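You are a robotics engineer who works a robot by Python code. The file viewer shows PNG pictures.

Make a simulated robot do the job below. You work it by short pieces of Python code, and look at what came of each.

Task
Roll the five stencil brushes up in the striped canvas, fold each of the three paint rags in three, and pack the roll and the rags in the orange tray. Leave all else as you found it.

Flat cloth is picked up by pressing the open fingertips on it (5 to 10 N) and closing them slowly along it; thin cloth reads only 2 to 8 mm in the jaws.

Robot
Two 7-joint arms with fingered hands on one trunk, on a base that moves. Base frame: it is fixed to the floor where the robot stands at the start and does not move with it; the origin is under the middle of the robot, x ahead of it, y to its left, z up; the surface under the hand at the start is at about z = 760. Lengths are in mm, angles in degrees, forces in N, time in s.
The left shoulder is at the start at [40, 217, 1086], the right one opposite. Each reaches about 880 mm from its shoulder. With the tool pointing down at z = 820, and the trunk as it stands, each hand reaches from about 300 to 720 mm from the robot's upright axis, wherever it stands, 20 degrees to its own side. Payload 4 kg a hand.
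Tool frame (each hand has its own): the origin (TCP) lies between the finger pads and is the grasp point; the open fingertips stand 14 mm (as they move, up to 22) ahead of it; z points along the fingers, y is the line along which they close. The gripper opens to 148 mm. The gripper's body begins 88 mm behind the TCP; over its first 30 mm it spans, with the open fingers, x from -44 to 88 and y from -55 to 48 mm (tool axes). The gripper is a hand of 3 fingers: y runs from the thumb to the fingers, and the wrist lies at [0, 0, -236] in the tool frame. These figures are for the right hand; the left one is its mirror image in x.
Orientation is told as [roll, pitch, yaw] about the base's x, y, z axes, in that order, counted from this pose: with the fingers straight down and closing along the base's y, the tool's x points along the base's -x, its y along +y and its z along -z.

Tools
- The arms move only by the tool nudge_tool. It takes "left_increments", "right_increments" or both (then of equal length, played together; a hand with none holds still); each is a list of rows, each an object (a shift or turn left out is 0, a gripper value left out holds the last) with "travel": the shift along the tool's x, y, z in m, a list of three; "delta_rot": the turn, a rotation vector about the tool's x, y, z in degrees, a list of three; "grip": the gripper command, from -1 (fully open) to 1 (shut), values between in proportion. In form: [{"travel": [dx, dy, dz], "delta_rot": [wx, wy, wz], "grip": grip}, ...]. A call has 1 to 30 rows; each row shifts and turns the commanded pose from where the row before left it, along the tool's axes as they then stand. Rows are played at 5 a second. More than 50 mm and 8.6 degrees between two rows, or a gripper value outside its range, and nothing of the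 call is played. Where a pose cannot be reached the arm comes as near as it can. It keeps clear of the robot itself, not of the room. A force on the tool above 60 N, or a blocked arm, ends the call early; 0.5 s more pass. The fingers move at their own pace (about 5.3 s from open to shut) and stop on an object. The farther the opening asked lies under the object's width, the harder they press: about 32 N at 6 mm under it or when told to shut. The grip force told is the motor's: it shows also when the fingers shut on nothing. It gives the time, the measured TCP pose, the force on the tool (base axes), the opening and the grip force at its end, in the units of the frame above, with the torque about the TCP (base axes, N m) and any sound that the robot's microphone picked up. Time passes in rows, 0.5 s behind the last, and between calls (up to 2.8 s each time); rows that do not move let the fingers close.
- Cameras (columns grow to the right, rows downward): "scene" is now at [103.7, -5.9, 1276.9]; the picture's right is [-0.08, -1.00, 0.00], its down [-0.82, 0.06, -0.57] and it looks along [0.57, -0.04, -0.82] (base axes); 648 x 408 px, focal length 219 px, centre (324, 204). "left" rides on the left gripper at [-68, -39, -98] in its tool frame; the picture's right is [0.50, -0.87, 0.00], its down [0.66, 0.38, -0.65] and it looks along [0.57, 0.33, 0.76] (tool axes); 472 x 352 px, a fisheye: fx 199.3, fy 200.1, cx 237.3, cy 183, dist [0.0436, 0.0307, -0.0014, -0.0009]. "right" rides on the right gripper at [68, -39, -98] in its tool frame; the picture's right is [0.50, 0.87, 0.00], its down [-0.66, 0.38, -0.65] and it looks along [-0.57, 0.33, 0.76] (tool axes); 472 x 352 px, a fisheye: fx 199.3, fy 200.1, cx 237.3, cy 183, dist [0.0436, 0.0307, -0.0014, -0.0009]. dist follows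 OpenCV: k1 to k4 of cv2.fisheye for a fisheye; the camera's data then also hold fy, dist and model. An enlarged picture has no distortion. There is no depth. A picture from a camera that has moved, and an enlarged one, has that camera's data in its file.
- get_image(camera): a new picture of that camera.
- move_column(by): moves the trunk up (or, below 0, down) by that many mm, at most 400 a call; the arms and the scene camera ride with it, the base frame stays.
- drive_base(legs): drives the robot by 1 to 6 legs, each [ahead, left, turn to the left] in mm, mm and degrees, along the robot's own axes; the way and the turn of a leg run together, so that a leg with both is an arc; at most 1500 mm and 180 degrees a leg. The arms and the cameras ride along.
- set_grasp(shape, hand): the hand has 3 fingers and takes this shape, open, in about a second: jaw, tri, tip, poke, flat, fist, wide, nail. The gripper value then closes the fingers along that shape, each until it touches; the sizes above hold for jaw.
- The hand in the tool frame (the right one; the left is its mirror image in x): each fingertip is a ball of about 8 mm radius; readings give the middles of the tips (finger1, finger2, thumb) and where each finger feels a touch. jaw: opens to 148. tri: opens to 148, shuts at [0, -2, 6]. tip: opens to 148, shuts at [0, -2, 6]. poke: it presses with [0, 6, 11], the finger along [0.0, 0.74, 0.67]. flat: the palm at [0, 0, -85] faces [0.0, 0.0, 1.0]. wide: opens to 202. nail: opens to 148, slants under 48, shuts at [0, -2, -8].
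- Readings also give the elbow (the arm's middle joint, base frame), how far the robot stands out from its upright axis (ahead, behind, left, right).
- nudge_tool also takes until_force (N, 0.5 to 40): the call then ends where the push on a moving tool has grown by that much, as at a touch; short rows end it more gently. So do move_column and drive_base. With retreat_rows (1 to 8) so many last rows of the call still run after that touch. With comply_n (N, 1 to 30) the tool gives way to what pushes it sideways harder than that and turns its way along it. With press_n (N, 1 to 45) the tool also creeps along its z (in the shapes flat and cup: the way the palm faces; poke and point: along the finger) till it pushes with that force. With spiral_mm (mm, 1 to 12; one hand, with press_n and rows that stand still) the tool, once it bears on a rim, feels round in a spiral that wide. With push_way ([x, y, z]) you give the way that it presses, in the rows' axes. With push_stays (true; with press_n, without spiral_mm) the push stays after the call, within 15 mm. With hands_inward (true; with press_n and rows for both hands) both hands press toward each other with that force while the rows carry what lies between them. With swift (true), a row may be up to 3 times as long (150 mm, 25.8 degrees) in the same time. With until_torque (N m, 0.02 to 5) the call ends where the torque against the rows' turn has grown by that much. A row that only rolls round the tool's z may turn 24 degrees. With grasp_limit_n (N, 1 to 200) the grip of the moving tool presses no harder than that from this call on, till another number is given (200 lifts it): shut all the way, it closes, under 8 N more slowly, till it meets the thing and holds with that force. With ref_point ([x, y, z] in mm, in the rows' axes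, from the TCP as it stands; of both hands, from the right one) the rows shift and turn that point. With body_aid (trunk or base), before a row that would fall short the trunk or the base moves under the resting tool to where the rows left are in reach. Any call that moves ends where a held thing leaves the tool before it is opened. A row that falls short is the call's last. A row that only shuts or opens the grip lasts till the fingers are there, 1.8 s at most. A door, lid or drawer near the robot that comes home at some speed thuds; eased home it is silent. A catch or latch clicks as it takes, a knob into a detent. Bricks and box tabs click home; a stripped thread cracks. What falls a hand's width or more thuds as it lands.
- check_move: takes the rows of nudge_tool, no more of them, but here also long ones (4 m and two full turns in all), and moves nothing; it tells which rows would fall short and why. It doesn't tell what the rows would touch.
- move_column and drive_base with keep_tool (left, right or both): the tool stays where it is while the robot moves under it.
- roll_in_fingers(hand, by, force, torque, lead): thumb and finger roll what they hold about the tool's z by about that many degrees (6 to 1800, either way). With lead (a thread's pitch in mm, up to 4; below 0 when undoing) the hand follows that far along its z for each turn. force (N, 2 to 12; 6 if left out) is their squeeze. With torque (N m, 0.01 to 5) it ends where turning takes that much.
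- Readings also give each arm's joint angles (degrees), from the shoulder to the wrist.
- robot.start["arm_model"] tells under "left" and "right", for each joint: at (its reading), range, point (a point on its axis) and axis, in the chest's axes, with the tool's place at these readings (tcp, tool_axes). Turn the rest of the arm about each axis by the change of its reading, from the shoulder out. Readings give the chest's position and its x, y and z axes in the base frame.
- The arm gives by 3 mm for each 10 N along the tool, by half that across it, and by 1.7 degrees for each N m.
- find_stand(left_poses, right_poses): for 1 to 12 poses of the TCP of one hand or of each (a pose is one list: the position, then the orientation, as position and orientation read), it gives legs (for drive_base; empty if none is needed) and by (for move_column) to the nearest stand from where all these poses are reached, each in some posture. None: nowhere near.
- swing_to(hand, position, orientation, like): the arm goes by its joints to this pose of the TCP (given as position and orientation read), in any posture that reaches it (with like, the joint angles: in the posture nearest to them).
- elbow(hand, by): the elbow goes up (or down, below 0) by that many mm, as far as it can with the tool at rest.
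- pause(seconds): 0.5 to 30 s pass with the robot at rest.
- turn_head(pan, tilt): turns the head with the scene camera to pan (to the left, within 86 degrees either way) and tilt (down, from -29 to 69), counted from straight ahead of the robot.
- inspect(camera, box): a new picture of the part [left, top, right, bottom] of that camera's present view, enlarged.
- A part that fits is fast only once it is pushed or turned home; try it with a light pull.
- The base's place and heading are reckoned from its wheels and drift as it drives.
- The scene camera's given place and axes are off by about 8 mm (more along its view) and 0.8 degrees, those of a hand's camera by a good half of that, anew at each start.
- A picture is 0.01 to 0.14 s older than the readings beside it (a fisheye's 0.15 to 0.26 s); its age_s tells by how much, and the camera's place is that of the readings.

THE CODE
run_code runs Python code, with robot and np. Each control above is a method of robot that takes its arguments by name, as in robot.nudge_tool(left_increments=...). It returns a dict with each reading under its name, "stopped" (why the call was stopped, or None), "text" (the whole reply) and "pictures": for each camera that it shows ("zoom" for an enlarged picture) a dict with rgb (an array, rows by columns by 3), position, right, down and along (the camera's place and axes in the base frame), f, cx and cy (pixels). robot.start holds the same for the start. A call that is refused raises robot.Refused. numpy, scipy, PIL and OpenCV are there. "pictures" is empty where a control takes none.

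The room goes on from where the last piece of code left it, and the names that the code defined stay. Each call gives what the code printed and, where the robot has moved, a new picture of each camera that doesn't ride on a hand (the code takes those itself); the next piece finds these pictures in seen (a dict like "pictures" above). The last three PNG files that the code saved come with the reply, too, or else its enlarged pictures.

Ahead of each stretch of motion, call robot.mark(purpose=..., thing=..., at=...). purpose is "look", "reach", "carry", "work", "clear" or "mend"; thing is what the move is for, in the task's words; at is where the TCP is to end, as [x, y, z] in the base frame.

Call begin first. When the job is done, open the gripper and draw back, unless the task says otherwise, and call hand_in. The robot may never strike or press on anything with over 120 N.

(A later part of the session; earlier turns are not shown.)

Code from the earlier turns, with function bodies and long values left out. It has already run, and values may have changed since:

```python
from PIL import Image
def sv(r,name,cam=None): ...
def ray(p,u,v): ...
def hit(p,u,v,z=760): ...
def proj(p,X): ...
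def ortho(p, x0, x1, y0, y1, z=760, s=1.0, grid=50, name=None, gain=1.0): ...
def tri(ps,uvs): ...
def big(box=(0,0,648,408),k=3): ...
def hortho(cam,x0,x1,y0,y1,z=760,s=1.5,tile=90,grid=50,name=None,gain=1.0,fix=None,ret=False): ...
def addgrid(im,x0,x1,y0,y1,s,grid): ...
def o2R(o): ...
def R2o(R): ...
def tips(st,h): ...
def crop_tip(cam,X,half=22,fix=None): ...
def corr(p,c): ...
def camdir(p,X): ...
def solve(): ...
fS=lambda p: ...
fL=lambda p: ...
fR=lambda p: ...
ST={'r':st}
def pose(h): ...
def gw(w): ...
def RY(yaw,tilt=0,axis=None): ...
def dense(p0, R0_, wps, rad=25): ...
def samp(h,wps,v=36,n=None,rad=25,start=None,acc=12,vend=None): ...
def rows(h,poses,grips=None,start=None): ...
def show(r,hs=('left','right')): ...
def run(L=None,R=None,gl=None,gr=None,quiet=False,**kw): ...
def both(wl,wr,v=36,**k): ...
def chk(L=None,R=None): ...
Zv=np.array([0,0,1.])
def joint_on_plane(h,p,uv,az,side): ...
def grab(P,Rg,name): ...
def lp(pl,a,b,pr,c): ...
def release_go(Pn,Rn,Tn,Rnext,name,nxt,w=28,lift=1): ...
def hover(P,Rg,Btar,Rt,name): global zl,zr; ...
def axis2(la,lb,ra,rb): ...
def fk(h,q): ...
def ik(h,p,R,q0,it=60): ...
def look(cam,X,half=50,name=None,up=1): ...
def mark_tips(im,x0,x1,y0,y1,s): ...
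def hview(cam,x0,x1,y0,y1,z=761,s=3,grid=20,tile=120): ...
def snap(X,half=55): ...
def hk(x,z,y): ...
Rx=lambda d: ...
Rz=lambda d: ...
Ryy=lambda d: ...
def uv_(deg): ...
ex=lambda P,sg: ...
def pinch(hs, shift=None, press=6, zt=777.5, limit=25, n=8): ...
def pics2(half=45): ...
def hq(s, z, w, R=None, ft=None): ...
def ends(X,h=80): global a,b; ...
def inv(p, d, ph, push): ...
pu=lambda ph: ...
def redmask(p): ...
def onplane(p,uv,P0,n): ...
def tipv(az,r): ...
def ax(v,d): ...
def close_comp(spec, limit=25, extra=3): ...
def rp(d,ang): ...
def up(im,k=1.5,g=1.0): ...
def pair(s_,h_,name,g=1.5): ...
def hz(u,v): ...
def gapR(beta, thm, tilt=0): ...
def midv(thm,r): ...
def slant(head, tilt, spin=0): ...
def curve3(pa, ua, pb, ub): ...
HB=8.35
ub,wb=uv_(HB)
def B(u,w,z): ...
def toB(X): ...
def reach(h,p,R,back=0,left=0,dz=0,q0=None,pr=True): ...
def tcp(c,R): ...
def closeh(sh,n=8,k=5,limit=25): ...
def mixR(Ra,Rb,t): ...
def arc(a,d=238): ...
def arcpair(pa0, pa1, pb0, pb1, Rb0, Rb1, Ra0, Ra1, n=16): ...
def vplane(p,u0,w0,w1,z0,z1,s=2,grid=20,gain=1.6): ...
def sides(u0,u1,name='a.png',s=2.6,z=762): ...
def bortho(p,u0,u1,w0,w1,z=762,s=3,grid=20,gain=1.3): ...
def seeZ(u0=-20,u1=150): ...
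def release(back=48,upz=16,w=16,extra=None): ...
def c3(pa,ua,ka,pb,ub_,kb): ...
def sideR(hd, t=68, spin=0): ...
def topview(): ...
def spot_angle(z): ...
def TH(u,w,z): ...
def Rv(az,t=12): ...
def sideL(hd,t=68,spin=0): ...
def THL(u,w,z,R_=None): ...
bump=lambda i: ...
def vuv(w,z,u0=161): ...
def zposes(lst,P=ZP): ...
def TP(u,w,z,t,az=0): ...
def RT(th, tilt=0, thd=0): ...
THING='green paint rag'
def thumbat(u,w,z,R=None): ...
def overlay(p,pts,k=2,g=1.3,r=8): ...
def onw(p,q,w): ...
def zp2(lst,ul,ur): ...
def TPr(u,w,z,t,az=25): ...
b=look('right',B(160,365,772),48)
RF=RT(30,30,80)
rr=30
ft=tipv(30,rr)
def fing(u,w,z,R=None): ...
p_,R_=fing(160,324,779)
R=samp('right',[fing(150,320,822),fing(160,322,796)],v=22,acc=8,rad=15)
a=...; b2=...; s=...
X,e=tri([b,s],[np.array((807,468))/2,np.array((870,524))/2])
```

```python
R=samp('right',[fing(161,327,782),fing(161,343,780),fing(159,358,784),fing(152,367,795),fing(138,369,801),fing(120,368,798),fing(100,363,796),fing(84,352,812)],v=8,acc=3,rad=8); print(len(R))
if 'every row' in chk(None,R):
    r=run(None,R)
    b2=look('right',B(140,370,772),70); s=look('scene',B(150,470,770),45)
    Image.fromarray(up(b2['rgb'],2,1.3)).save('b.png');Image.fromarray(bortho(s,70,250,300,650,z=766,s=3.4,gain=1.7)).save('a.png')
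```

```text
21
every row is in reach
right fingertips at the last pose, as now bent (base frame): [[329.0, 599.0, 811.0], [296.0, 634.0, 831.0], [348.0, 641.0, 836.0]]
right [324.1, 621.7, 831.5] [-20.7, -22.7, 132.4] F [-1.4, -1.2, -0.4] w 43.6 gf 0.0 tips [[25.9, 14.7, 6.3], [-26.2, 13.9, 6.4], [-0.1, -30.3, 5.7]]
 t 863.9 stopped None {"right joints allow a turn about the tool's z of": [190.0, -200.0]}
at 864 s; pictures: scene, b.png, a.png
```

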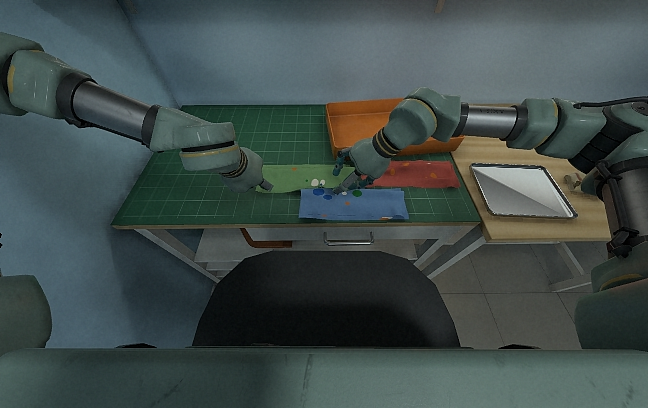

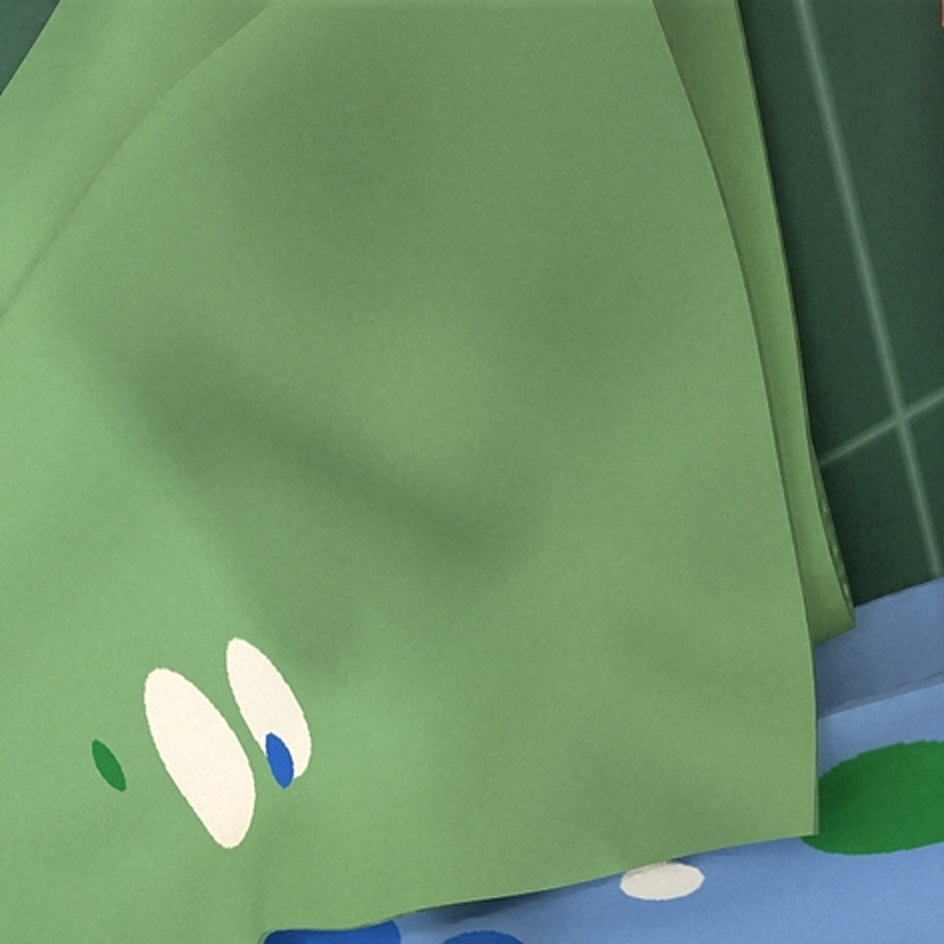

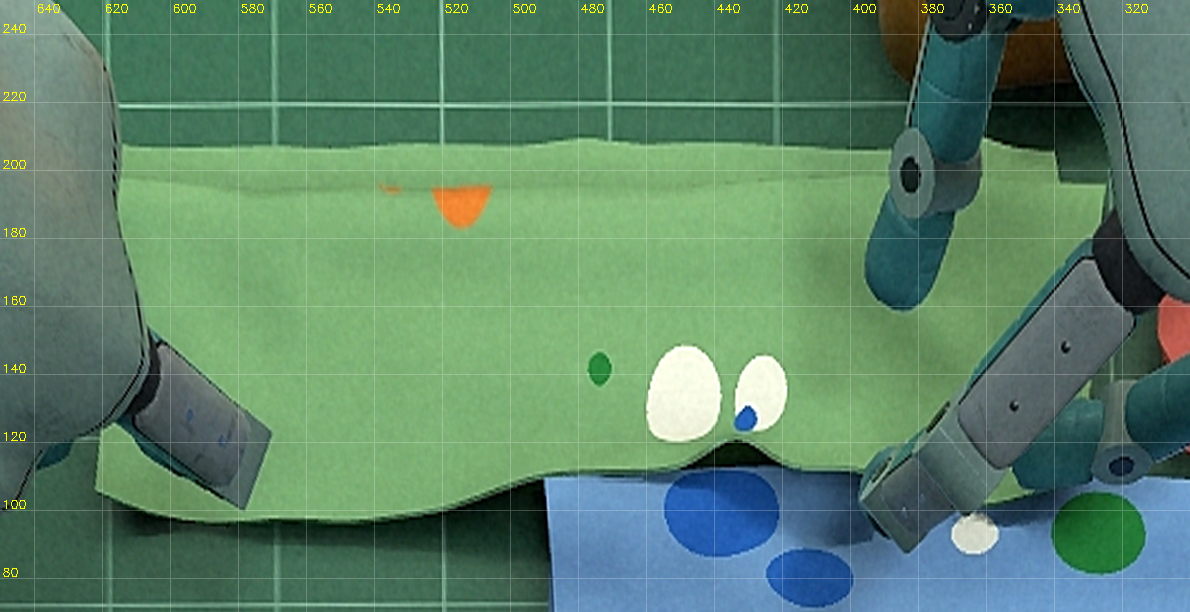

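```python
r=ST['r']; c0=toB(r['chest position']); print(c0.round())
AM=robot.start['arm_model']; print([(j['range']) for j in AM['right']['joints']] if 'joints' in AM['right'] else AM['right'].keys())
def RS(h,hd,t):
    # scoop pose: pointing inward by hd, tilted t, thumb on top
    return slant(HB+(hd if h=='right' else -hd),t)
def test(h,p,R,D,wr_,dz,q0=None):
    return reach(h,p,R,back=D+c0[0],left=wr_-c0[1],dz=dz,q0=q0,pr=False)
q00=[112.3,48.6,-124.8,121.2,-132.8,70.7,44.5]
for dz in (0,-120,-220):
  for D in (330,380,430,480):
    out=[]
    for hd,t in [(0,45),(20,50),(35,50),(50,50),(35,65)]:
        q,ep,er=test('right',B(-8,200-122,772),RS('right',hd,t),D,200,dz,q00); out.append('%d/%d:%s'%(hd,t,'ok(%d,%d,%d)'%(q[3],q[4],q[5]) if ep<1 and er<1 else 'x%d'%ep))
    o2=[]
    for hd,t in [(0,30),(0,45),(20,45),(0,55)]:
        q,ep,er=test('right',B(455,55,865),RS('right',hd,t),D,200,dz,q00); o2.append('%d/%d:%s'%(hd,t,'ok(%d)'%q[3] if ep<1 and er<1 else 'x%d'%ep))
    print(dz,D,' '.join(out),'|',' '.join(o2))
```

```text
[-383.  424. 1086.]
dict_keys(['at', 'range', 'point', 'axis', 'slides', 'tcp', 'tool_axes'])
0 330 0/45:x41 20/50:x50 35/50:x44 50/50:x24 35/65:x22 | 0/30:ok(26) 0/45:ok(57) 20/45:ok(54) 0/55:ok(66)
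0 380 0/45:x26 20/50:x33 35/50:x16 50/50:x1 35/65:x6 | 0/30:x26 0/45:ok(20) 20/45:x2 0/55:ok(42)
0 430 0/45:x21 20/50:x28 35/50:x11 50/50:ok(132,-160,46) 35/65:x2 | 0/30:x58 0/45:x34 20/45:x38 0/55:x20
0 480 0/45:x15 20/50:x22 35/50:x6 50/50:ok(123,-160,33) 35/65:x1 | 0/30:x94 0/45:x74 20/45:x77 0/55:x63
-120 330 0/45:x66 20/50:x90 35/50:x73 50/50:x49 35/65:x70 | 0/30:x1 0/45:ok(57) 20/45:ok(54) 0/55:ok(68)
-120 380 0/45:x47 20/50:x66 35/50:x49 50/50:x26 35/65:x53 | 0/30:x27 0/45:ok(18) 20/45:x2 0/55:ok(46)
-120 430 0/45:x24 20/50:x36 35/50:x22 50/50:ok(140,-149,42) 35/65:x29 | 0/30:x57 0/45:x31 20/45:x34 0/55:x14
-120 480 0/45:x1 20/50:x10 35/50:ok(138,-160,63) 50/50:ok(131,-140,35) 35/65:x5 | 0/30:x90 0/45:x67 20/45:x70 0/55:x53
-220 330 0/45:x54 20/50:x71 35/50:x63 50/50:x46 35/65:x82 | 0/30:x12 0/45:ok(47) 20/45:ok(43) 0/55:ok(63)
-220 380 0/45:x36 20/50:x51 35/50:x41 50/50:x23 35/65:x60 | 0/30:x37 0/45:x9 20/45:x12 0/55:ok(37)
-220 430 0/45:x15 20/50:x28 35/50:x17 50/50:ok(140,-122,45) 35/65:x37 | 0/30:x65 0/45:x39 20/45:x42 0/55:x21
-220 480 0/45:ok(137,-147,95) 20/50:x2 35/50:ok(137,-139,58) 50/50:ok(130,-115,42) 35/65:x9 | 0/30:x96 0/45:x72 20/45:x75 0/55:x57
at 864 s; pictures: none, as the robot has not moved
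```

```python
print(AM['right']['range'])
TR=[toB([x,y,831]).round() for x,y in [(552,235),(470,660),(671,678),(772,295)]]; print(TR)
def RP(h,th_,t,hd): return RT(th_,t,hd) if h=='right' else RT(-th_,t,-hd)
for dz in (100,0,-60):
  for D in (350,370,390):
    out=[]
    for hd,t in [(50,45),(58,40),(58,45),(65,45),(72,45)]:
        q,ep,er=test('right',B(-6,200-112,772),RP('right',hd-60,t,hd),D,200,dz,q00); out.append('%d/%d:%s'%(hd,t,'ok(%d,%d,%d)'%(q[3],q[4],q[5]) if ep<1 and er<1 else 'x%d'%ep))
    o2=[]
    for u_,z_,hd,t in [(455,860,0,45),(455,860,0,52),(410,820,0,40),(365,785,0,30)]:
        q,ep,er=test('right',B(u_,70,z_),RS('right',hd,t),D,200,dz,q00); o2.append('%d/%d:%s'%(u_,t,'ok(%d)'%q[3] if ep<1 and er<1 else 'x%d'%ep))
    print(dz,D,' '.join(out),'|',' '.join(o2))
s=look('scene',B(380,180,800),62); Image.fromarray(up(s['rgb'],2,1.3)).save('a.png')
```

```text
[[-66.0, 170.0], [-23.0, 147.0], [-147.0, 147.0], [2.0, 144.0], [-164.0, 164.0], [-164.0, 164.0], [-172.0, 172.0]]
[array([252., -41., 831.]), array([232., 391., 831.]), array([434., 380., 831.]), array([478., -14., 831.])]
100 350 50/45:x3 58/40:ok(130,-160,59) 58/45:ok(129,-160,49) 65/45:ok(126,-160,33) 72/45:ok(123,-147,25) | 455/45:ok(32) 455/52:ok(42) 410/40:ok(47) 365/30:ok(51)
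100 370 50/45:x2 58/40:ok(127,-160,51) 58/45:ok(126,-160,43) 65/45:ok(123,-157,30) 72/45:ok(120,-141,23) | 455/45:x5 455/52:ok(25) 410/40:ok(34) 365/30:ok(40)
100 390 50/45:ok(126,-160,67) 58/40:ok(124,-160,44) 58/45:ok(123,-160,38) 65/45:ok(120,-151,28) 72/45:ok(116,-134,21) | 455/45:x21 455/52:x12 410/40:x3 365/30:ok(21)
0 350 50/45:x18 58/40:x8 58/45:x7 65/45:ok(140,-154,40) 72/45:ok(136,-140,33) | 455/45:ok(45) 455/52:ok(54) 410/40:ok(59) 365/30:ok(63)
0 370 50/45:x7 58/40:ok(140,-157,52) 58/45:ok(139,-160,48) 65/45:ok(136,-149,38) 72/45:ok(132,-133,31) | 455/45:ok(31) 455/52:ok(43) 410/40:ok(49) 365/30:ok(54)
0 390 50/45:ok(139,-160,71) 58/40:ok(136,-153,50) 58/45:ok(136,-157,44) 65/45:ok(132,-143,36) 72/45:ok(129,-127,28) | 455/45:x7 455/52:ok(27) 410/40:ok(36) 365/30:ok(43)
-60 350 50/45:x32 58/40:x20 58/45:x21 65/45:x11 72/45:x1 | 455/45:ok(47) 455/52:ok(57) 410/40:ok(61) 365/30:ok(65)
-60 370 50/45:x22 58/40:x10 58/45:x11 65/45:x1 72/45:ok(137,-124,34) | 455/45:ok(33) 455/52:ok(46) 410/40:ok(52) 365/30:ok(57)
-60 390 50/45:x12 58/40:ok(140,-143,52) 58/45:x1 65/45:ok(137,-134,39) 72/45:ok(133,-118,33) | 455/45:x4 455/52:ok(32) 410/40:ok(41) 365/30:ok(47)
at 864 s; pictures: a.png
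```

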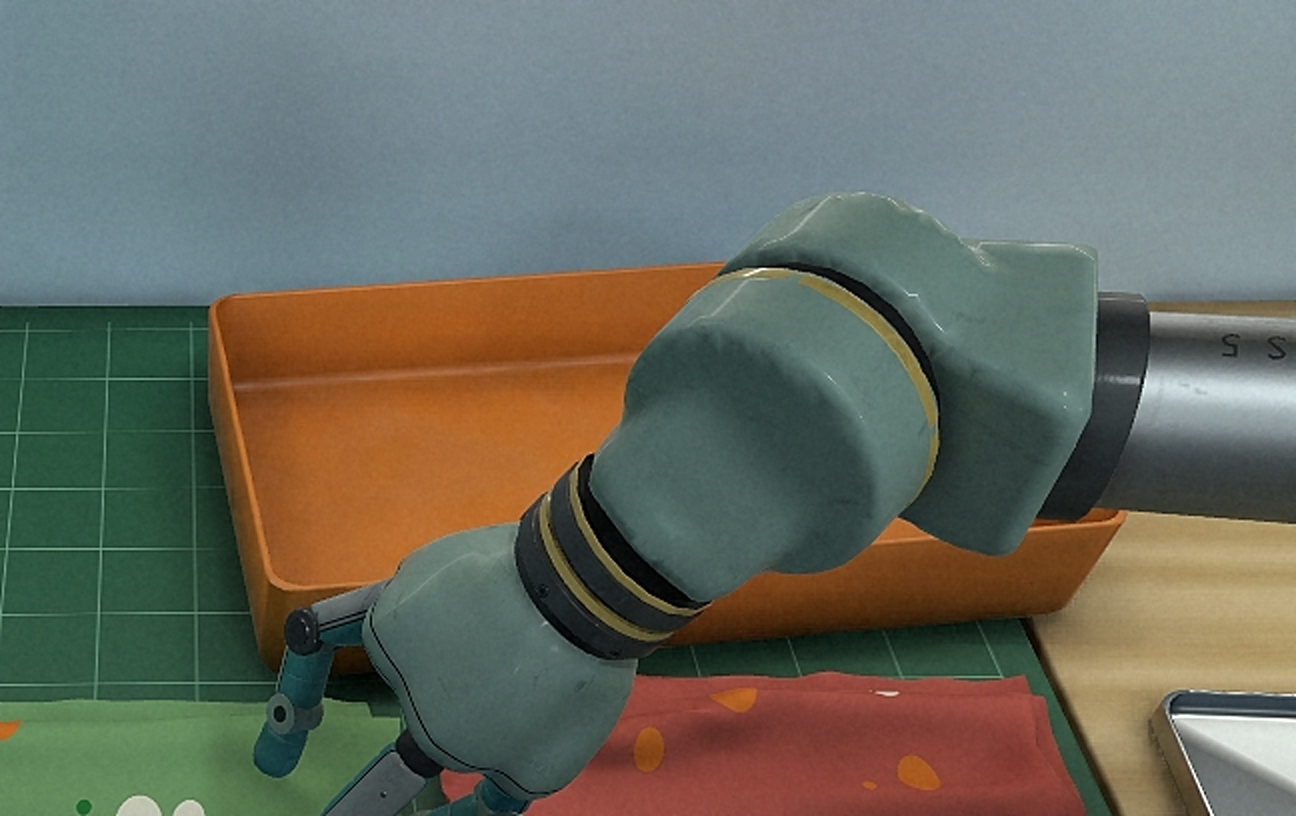

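```python
THING='blue paint rag'
robot.mark(purpose='reach',thing=THING,at=[float(x) for x in pose('right')[0]+13*ub-228*wb])
r=robot.drive_base(legs=[[11,-228,0]]); ST['r']=r; show(r); print(r['robot x, y, heading'],r['stands out'],toB(r['chest position']))
S=look('scene',B(200,250,760),110)
Image.fromarray(up(S['rgb'],2,1.3)).save('a.png')
s=look('scene',B(350,185,800),60); Image.fromarray(up(s['rgb'],2,1.3)).save('b.png'); ST_tray=s
```

```text
left [330.5, 615.8, 841.2] [-27.1, 0.0, 98.6] F [-0.8, -0.9, -1.9] w 20.2 gf 0.1 tips [[-16.5, 9.2, 6.2], [14.3, 9.3, 5.9], [0.1, -18.3, 4.6]]
right [365.5, 397.8, 831.3] [-20.5, -22.7, 132.4] F [-1.2, -2.4, -0.6] w 43.6 gf 0.1 tips [[25.9, 14.7, 6.3], [-26.2, 13.9, 6.4], [-0.1, -30.3, 5.7]]
 t 866.0 stopped None 
[-106.7, 380.3, 8.0] [560.0, 280.0, 490.0, 490.0] [-374.68378147  195.48369218 1086.3       ]
at 866 s; pictures: scene, a.png, b.png
```

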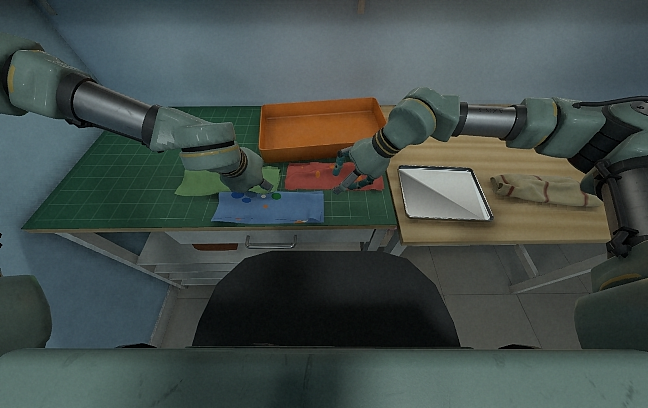

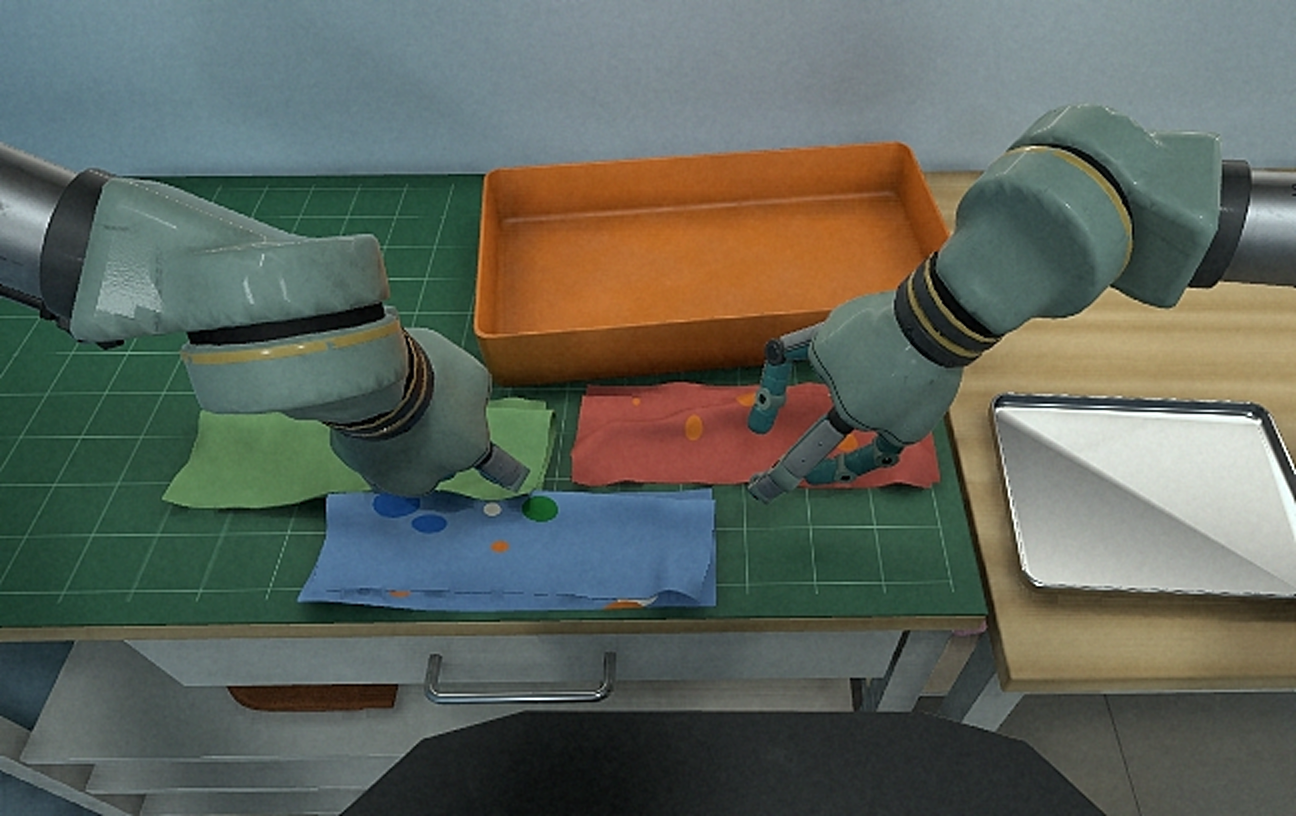

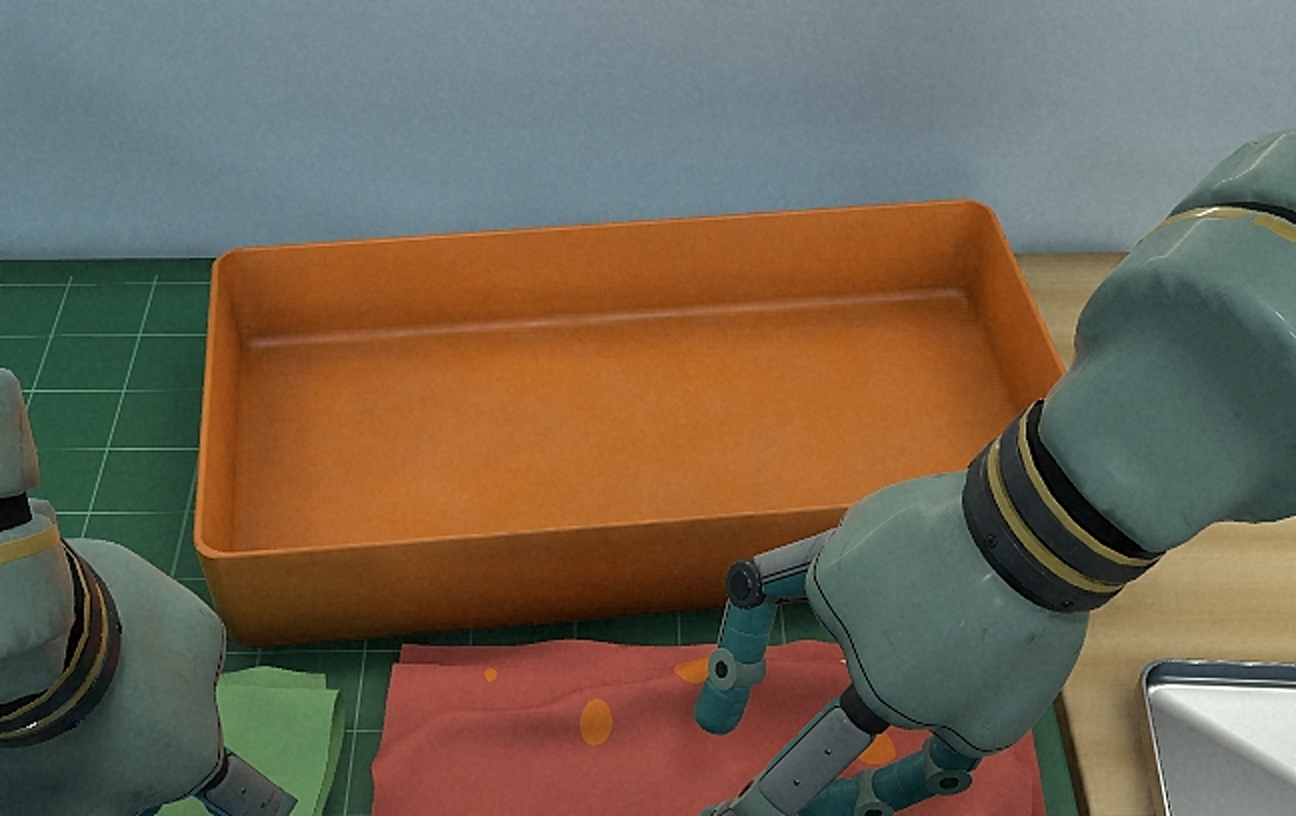

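```python
for nm,q,zz in [('rim NL',(222,558),831),('rim N',(850,506),831),('rim FL',(240,247),831),('rim FR',(965,200),831),('rim L1',(195,535),831),('rim L2',(213,268),831),('rim R1',(993,212),831),('rim R2',(1063,370),831),('floor FL',(250,347),763),('floor FR',(962,294),763),('floor L',(236,540),763),('floor R',(1012,405),763),('base NL',(245,646),760),('base N',(700,611),760)]:
    print(nm,toB(hit(s,q[0]/2,q[1]/2,zz)).round())
sb=look('scene',B(50,340,760),48)
Image.fromarray(bortho(sb,-40,140,160,520,z=762,s=3.4,gain=1.5)).save('a.png')
Image.fromarray(up(sb['rgb'],2,1.4)).save('b.png')
```

```text
rim NL [212. 372. 831.]
rim N [242. 100. 831.]
rim FL [443. 397. 831.]
rim FR [482.  18. 831.]
rim L1 [226. 386. 831.]
rim L2 [425. 408. 831.]
rim R1 [470.   5. 831.]
rim R2 [337. -10. 831.]
floor FL [457. 409. 763.]
floor FR [502.   5. 763.]
floor L [299. 394. 763.]
floor R [401.  -9. 763.]
base NL [229. 380. 760.]
base N [251. 163. 760.]
at 866 s; pictures: a.png, b.png
```

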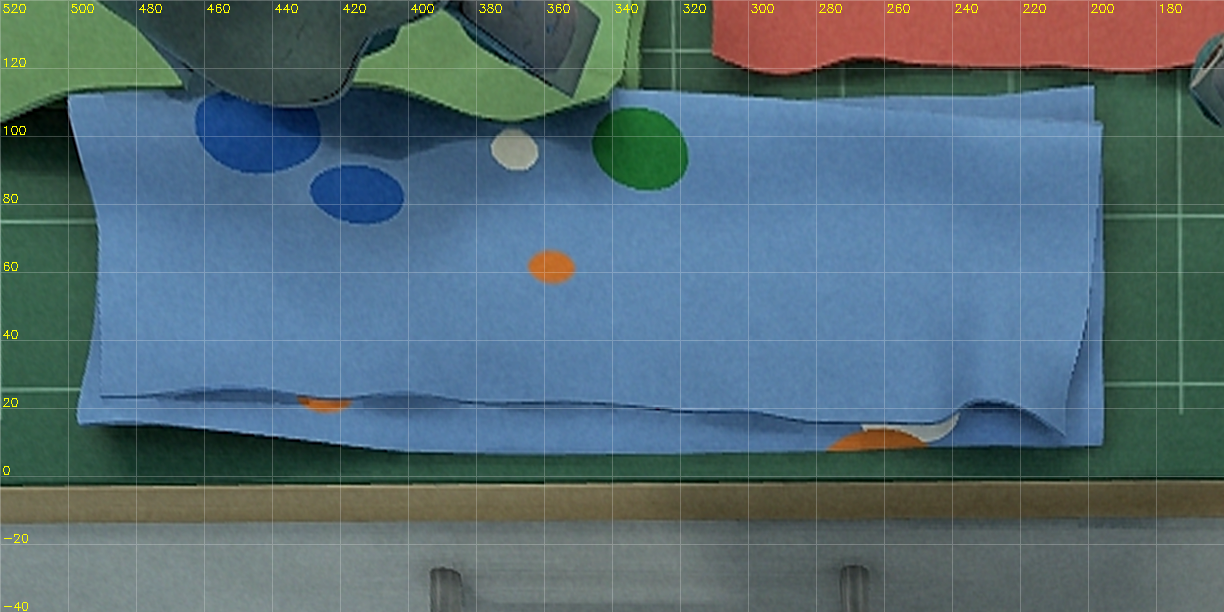

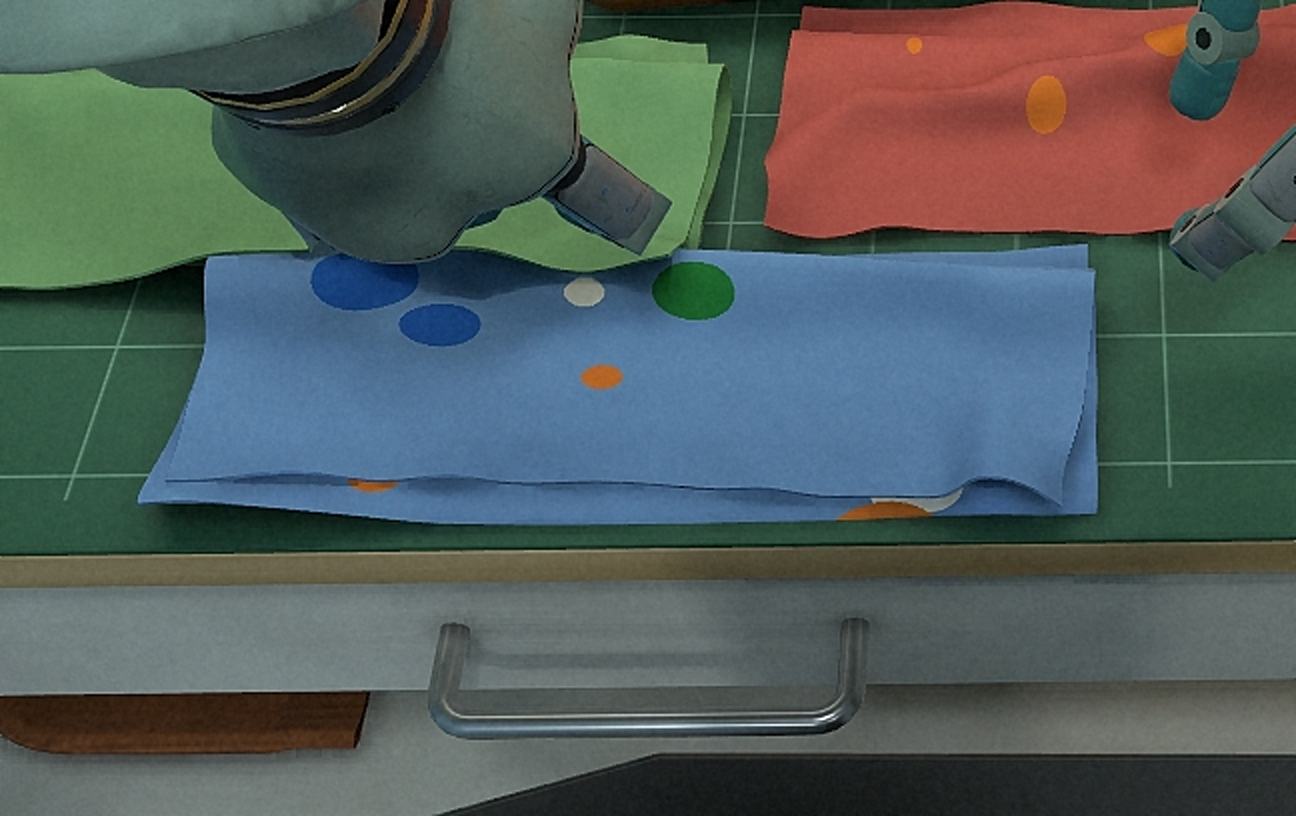

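```python
def lowtip(h,rr): return tipv(30 if h=='right' else 150,rr)
def LP(h,u,w,z,hd=66,t=45,rr=30):
    # pose by the low (outer) fingertip
    R=RP(h,hd-60,t,hd); return (B(u,w,z)-R@lowtip(h,rr),R)
def CP(h,u,w,z,R): return (B(u,w,z)-6*R[:,2],R)
for h,w0,sg in (('left',463,1),('right',226,-1)):
    q=None
    p,R_=LP(h,50,w0+sg*4,772,62,36); print([toB(p+R_@tipv(a_,30)).round() for a_ in (30,150,-90)])
    q=reach(h,p,R_,q0=q)[0]
    for dw in (-110,):
        p,R_=LP(h,10,w0+dw+sg*4,772,62,36); q=reach(h,p,R_,q0=q)[0]
        p,R_=LP(h,-15,w0+dw+sg*48,742,66,45); q=reach(h,p,R_,q0=q)[0]
        p,R_=LP(h,-15,w0+dw+sg*12,742,66,45); q=reach(h,p,R_,q0=q)[0]; print([toB(p+R_@tipv(a_,30)).round() for a_ in (30,150,-90)])
    for u_,z_,hd,t in [(100,900,45,40),(300,940,15,45),(432 if h=='left' else 448,862,5,50),(400,815,5,42),(350,785,8,32)]:
        R_=RP(h,0,t,hd); p,R_=CP(h,u_,198+sg*118,z_,R_); q=reach(h,p,R_,q0=q)[0]
```

```text
[array([ 44., 423., 798.]), array([ 50., 467., 772.]), array([ 90., 447., 798.])]
left [ 60. 449. 794.] err 0.0 0.0 q [  98.   72. -120.  120.  -97.   39.   29.] elbow(chest) [176. 555.   5.]
left [ 20. 339. 794.] err 0.0 0.0 q [  86.   61. -109.  135. -134.   48.   70.] elbow(chest) [237. 521. -23.]
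left [ -8. 385. 767.] err 0.0 0.0 q [  82.   73. -116.  132. -120.   25.   51.] elbow(chest) [163. 558. -31.]
left [ -8. 349. 767.] err 0.0 0.0 q [  75.   68. -109.  134. -135.   31.   65.] elbow(chest) [189. 545. -49.]
[array([-26., 325., 774.]), array([-15., 365., 742.]), array([ 22., 346., 774.])]
left [ 97. 319. 905.] err 0.0 0.0 q [  99.   54. -102.  132. -131.   59.   73.] elbow(chest) [271. 495.  34.]
left [296. 317. 944.] err 0.0 0.0 q [ 104.   34. -107.   97. -136.   61.   62.] elbow(chest) [348. 394.  71.]
left [427. 316. 866.] err 0.0 0.0 q [  90.   16. -107.   57. -135.   46.   53.] elbow(chest) [394. 292.  -4.]
left [396. 316. 819.] err 0.0 0.0 q [  89.   17. -109.   60. -130.   50.   49.] elbow(chest) [393. 295. -14.]
left [347. 316. 790.] err 0.0 0.0 q [  89.   19. -110.   66. -123.   57.   44.] elbow(chest) [389. 311. -12.]
[array([ 50., 222., 772.]), array([ 44., 266., 798.]), array([ 90., 242., 798.])]
right [ 60. 240. 794.] err 0.0 0.0 q [  71.   27.  -87.  121. -148.   74.   74.] elbow(chest) [ 357. -353. -108.]
right [ 20. 130. 794.] err 0.0 0.0 q [  69.   47.  -87.  135. -145.   69.   70.] elbow(chest) [ 291. -461.  -95.]
right [ -8.  84. 767.] err 0.0 0.0 q [  59.   61.  -89.  135. -142.   45.   64.] elbow(chest) [ 211. -521. -102.]
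right [ -8. 120. 767.] err 0.0 0.0 q [  58.   54.  -88.  136. -149.   52.   69.] elbow(chest) [ 238. -496. -122.]
[array([-15., 104., 742.]), array([-26., 144., 774.]), array([ 22., 123., 774.])]
right [ 97.  77. 905.] err 0.0 0.0 q [  84.   52.  -82.  131. -135.   72.   63.] elbow(chest) [ 281. -487.  -21.]
right [296.  79. 944.] err 0.0 0.0 q [  93.   33.  -90.   96. -144.   74.   51.] elbow(chest) [ 358. -389.   19.]
right [443.  80. 866.] err 0.0 0.0 q [  83.   12.  -89.   47. -141.   51.   37.] elbow(chest) [ 397. -261.  -40.]
right [396.  80. 819.] err 0.0 0.0 q [  82.   16.  -93.   57. -141.   59.   39.] elbow(chest) [ 391. -287.  -49.]
right [347.  80. 790.] err 0.0 0.0 q [  82.   19.  -94.   64. -135.   67.   36.] elbow(chest) [ 388. -304.  -48.]
at 866 s; pictures: none, as the robot has not moved
```

```python
def press2(n=3.5):
    r=robot.nudge_tool(**{h+'_increments':[{'travel':[0,0,0.0005]},{},{},{}] for h in ('left','right')},press_n=n); ST['r']=r
    print('pressed',r['left_contact_force'],r['right_contact_force'],lows(),r['stopped']); return r
def lows(): return toB(tips(ST['r'],'left')[0]).round(1),toB(tips(ST['r'],'right')[0]).round(1)
def alltips(): 
    for h in ('left','right'): print(h,[toB(x).round().tolist() for x in tips(ST['r'],h)])
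robot.mark(purpose='reach',thing=THING,at=[float(x) for x in LP('left',50,468,772,62,36)[0]])
L,R=both([LP('left',54,462,812,62,36),LP('left',50,468,779,62,36)],[LP('right',56,216,805,62,36),LP('right',48,221,779,62,36)],v=26,acc=7,rad=20); print(len(L))
if 'every row' in chk(L,R):
    r=run(L,R,gl=gw(44),gr=gw(44)); alltips()
    a=look('left',B(50,468,765),70); b=look('right',B(50,221,765),70)
    Image.fromarray(np.hstack([up(a['rgb'],1.4,1.3),up(b['rgb'],1.4,1.2)])).save('a.png')
```

```text
12
every row is in reach
left fingertips at the last pose, as now bent (base frame): [[284.0, 703.0, 786.0], [285.0, 676.0, 801.0], [310.0, 694.0, 802.0]]
right fingertips at the last pose, as now bent (base frame): [[313.0, 465.0, 779.0], [300.0, 508.0, 805.0], [349.0, 491.0, 805.0]]
left [290.2, 693.4, 801.6] [-19.8, 30.5, 90.7] F [-0.2, -0.7, -2.0] w 43.6 gf 0.0 tips [[-25.3, 15.1, 6.6], [25.2, 15.6, 5.6], [0.5, -29.8, 6.5]]
right [319.3, 484.9, 801.5] [-19.9, -30.7, 105.7] F [-0.6, -2.1, 0.2] w 43.6 gf 0.0 tips [[25.9, 14.7, 6.3], [-26.2, 13.9, 6.4], [-0.1, -30.3, 5.7]]
 t 869.6 stopped None {"left joints allow a turn about the tool's z of": [200.0, -140.0], "right joints allow a turn about the tool's z of": [130.0, -320.0]}
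left [[50.0, 468.0, 779.0], [43.0, 425.0, 805.0], [89.0, 448.0, 805.0]]
right [[48.0, 222.0, 779.0], [43.0, 266.0, 806.0], [88.0, 242.0, 806.0]]
at 870 s; pictures: scene, a.png
```

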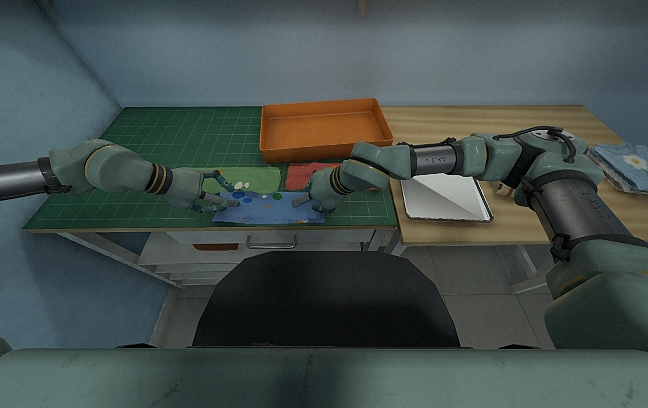

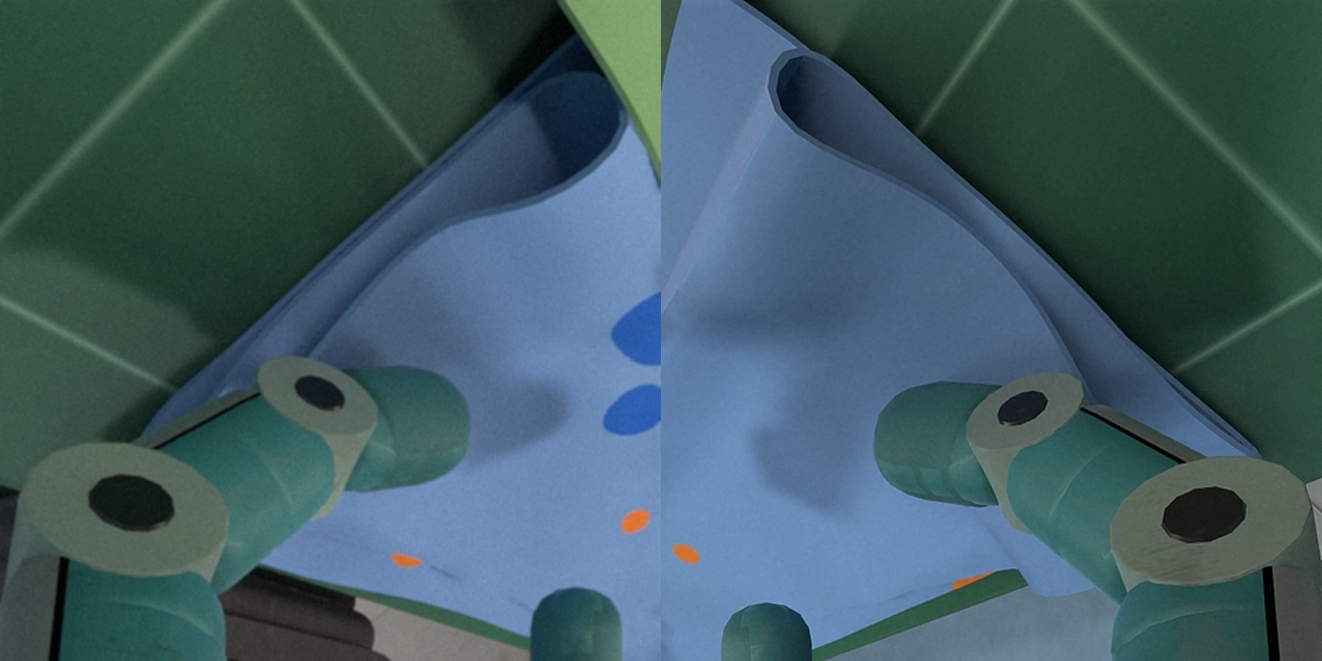

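```python
robot.mark(purpose='carry',thing=THING,at=[float(x) for x in LP('left',8,358,772,62,36)[0]])
press2(3.5)
def slide(dl,dr,via=None,v=13):
    pl,Rl0=pose('left'); pr,Rr0=pose('right')
    f=lambda p,d:p+d[0]*ub+d[1]*wb-0.7*Zv
    wl=([(f(pl,via),Rl0)] if via else [])+[(f(pl,dl),Rl0)]; wr=([(f(pr,via),Rr0)] if via else [])+[(f(pr,dr),Rr0)]
    L,R=both(wl,wr,v=v,acc=3,rad=12); print(len(L))
    if 'every row' in chk(L[:30],R[:30]):
        r=run(L,R); print(lows()); return r
print(lows())
```

```text
pressed [0.3, -0.4, -1.9] [-1.0, -2.3, 1.3] (array([ 51.8, 464.4, 773.1]), array([ 49.2, 222.4, 777.3])) None
(array([ 51.8, 464.4, 773.1]), array([ 49.2, 222.4, 777.3]))
at 871 s; pictures: scene
```

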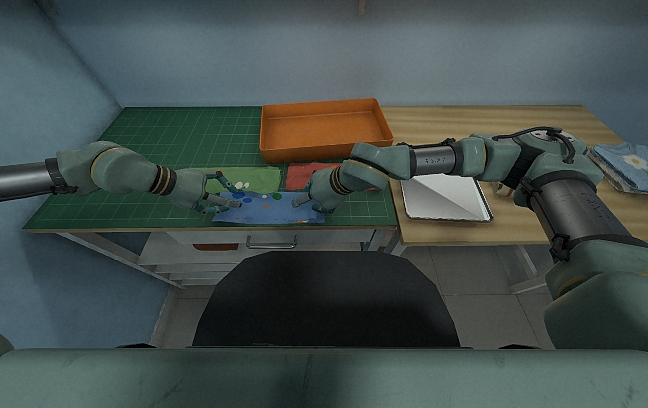

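```python
pl,Rl0=pose('left'); pr,Rr0=pose('right')
L=[(pl-Zv*2.6*k/3,Rl0) for k in (1,2,3,3,3)]; R=[(pr-Zv*5.8*k/3,Rr0) for k in (1,2,3,3,3)]
r=run(L,R,until_force=7); print(lows())
```

```text
left [293.1, 690.0, 793.6] [-19.8, 30.5, 90.8] F [0.2, -0.1, -1.4] w 43.6 gf 0.0 tips [[-24.9, 14.7, 6.4], [25.2, 15.6, 5.6], [0.5, -29.8, 6.5]]
right [320.2, 485.8, 794.2] [-19.9, -30.7, 105.7] F [-1.5, -2.9, 0.9] w 43.6 gf 0.0 tips [[25.9, 14.7, 6.3], [-26.2, 13.9, 6.4], [-0.1, -30.3, 5.7]]
 t 872.0 stopped None {'left_mean force': [-0.02, -0.04, -1.41], 'right_mean force': [-1.36, -2.59, 0.79], "left joints allow a turn about the tool's z of": [200.0, -140.0], "right joints allow a turn about the tool's z of": [130.0, -320.0]}
(array([ 52.2, 464.1, 771.5]), array([ 49.3, 222.8, 771.6]))
at 872 s; pictures: scene
```

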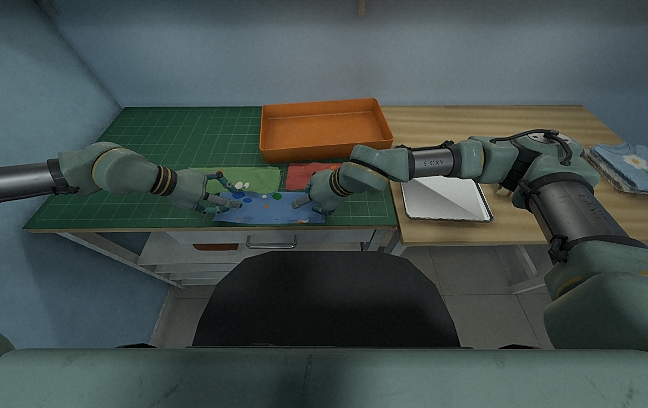

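```python
pl,Rl0=pose('left'); pr,Rr0=pose('right')
L,R=both([(pl-2.6*Zv,Rl0),(pl-2.6*Zv-20*ub-8*wb,Rl0)],[(pr-2.2*Zv,Rr0),(pr-2.2*Zv-18*ub-8*wb,Rr0)],v=5,acc=2,rad=1)
r=run(L,R); print(lows())
sb=look('scene',B(40,330,760),52)
Image.fromarray(bortho(sb,-50,140,160,520,z=762,s=3.4,gain=1.5)).save('b.png')
a=look('left',B(35,460,765),70); b=look('right',B(35,215,765),70)
Image.fromarray(np.hstack([up(a['rgb'],1.4,1.3),up(b['rgb'],1.4,1.2)])).save('a.png')
```

```text
left [275.8, 679.9, 792.2] [-20.1, 30.3, 90.6] F [1.8, 0.7, 1.9] w 43.6 gf 0.0 tips [[-25.4, 13.9, 5.8], [25.2, 15.6, 5.6], [0.5, -29.8, 6.5]]
right [303.6, 474.9, 792.4] [-19.9, -30.7, 105.7] F [0.2, -2.1, 2.6] w 43.2 gf 0.0 tips [[25.6, 14.1, 5.3], [-26.2, 13.9, 6.4], [-0.1, -30.3, 5.7]]
 t 874.2 stopped None {"left joints allow a turn about the tool's z of": [210.0, -140.0], "right joints allow a turn about the tool's z of": [120.0, -310.0]}
(array([ 34.4, 457.4, 770.6]), array([ 31.6, 214.1, 770.9]))
at 874 s; pictures: scene, b.png, a.png
```

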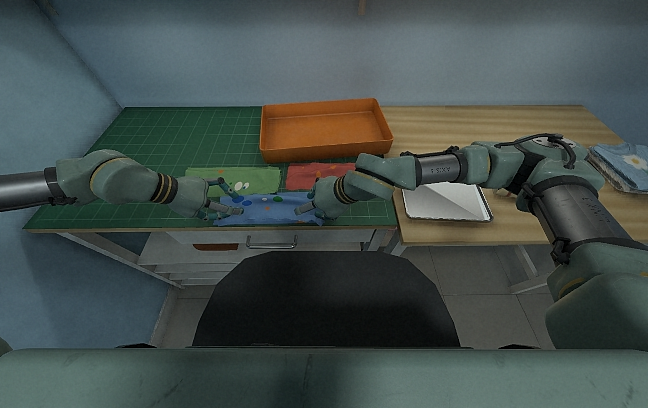

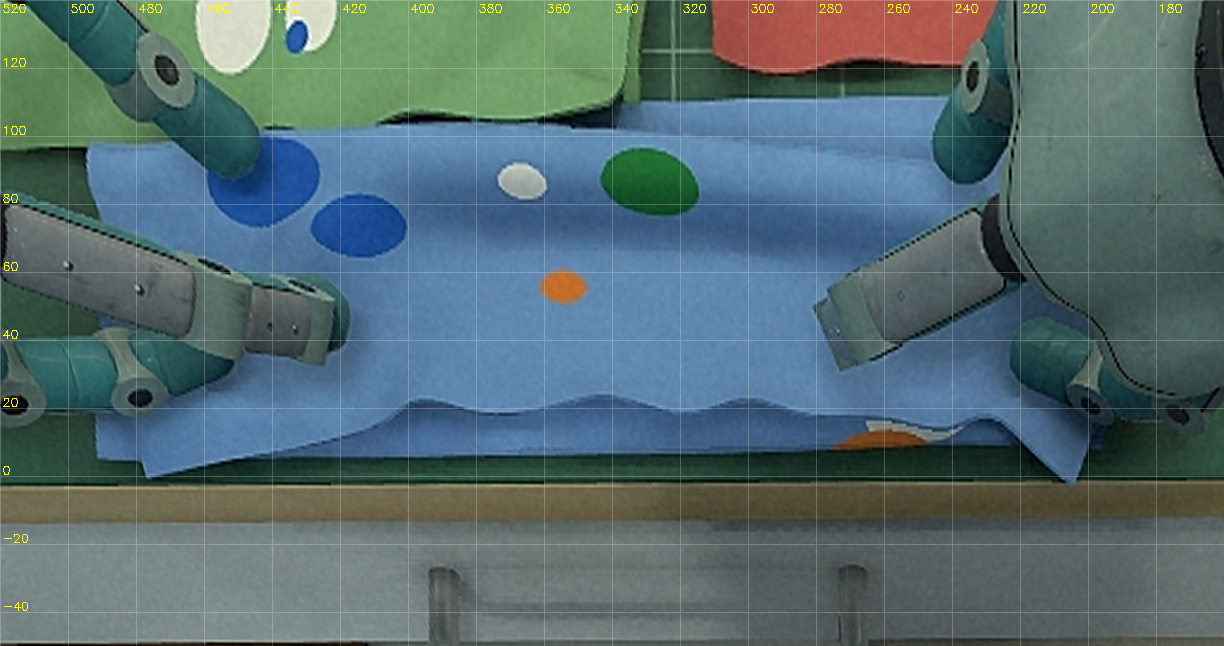

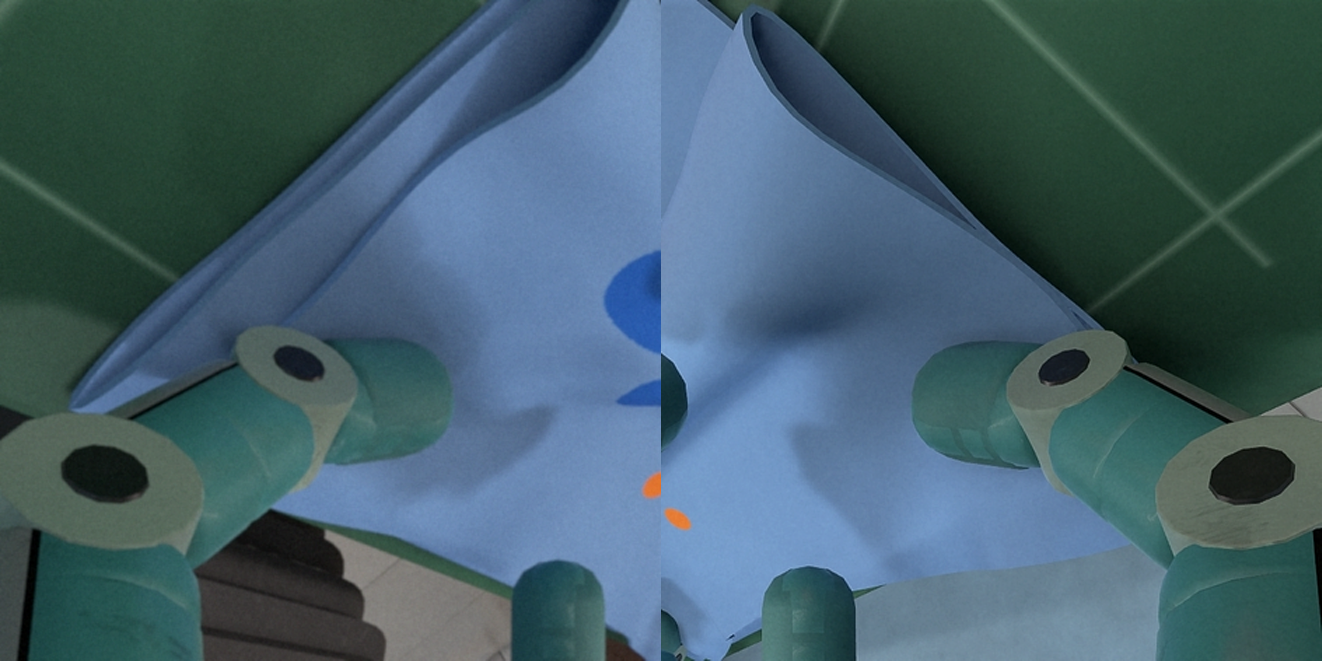

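```python
s1=look('scene',B(25,470,765),14); s2=look('scene',B(25,205,765),14)
Image.fromarray(np.vstack([up(s1['rgb'],1.5,1.7),up(s2['rgb'],1.5,1.7)])).save('a.png')
a=look('left',B(40,470,765),110); b=look('right',B(40,210,765),110)
Image.fromarray(np.hstack([bortho(a,-20,125,410,520,s=6,z=763,grid=10),bortho(b,-20,125,170,280,s=6,z=763,grid=10)])).save('b.png')
print({k:v for k,v in ST['r'].items() if 'touch' in k})
```

```text
{}
at 874 s; pictures: a.png, b.png
```

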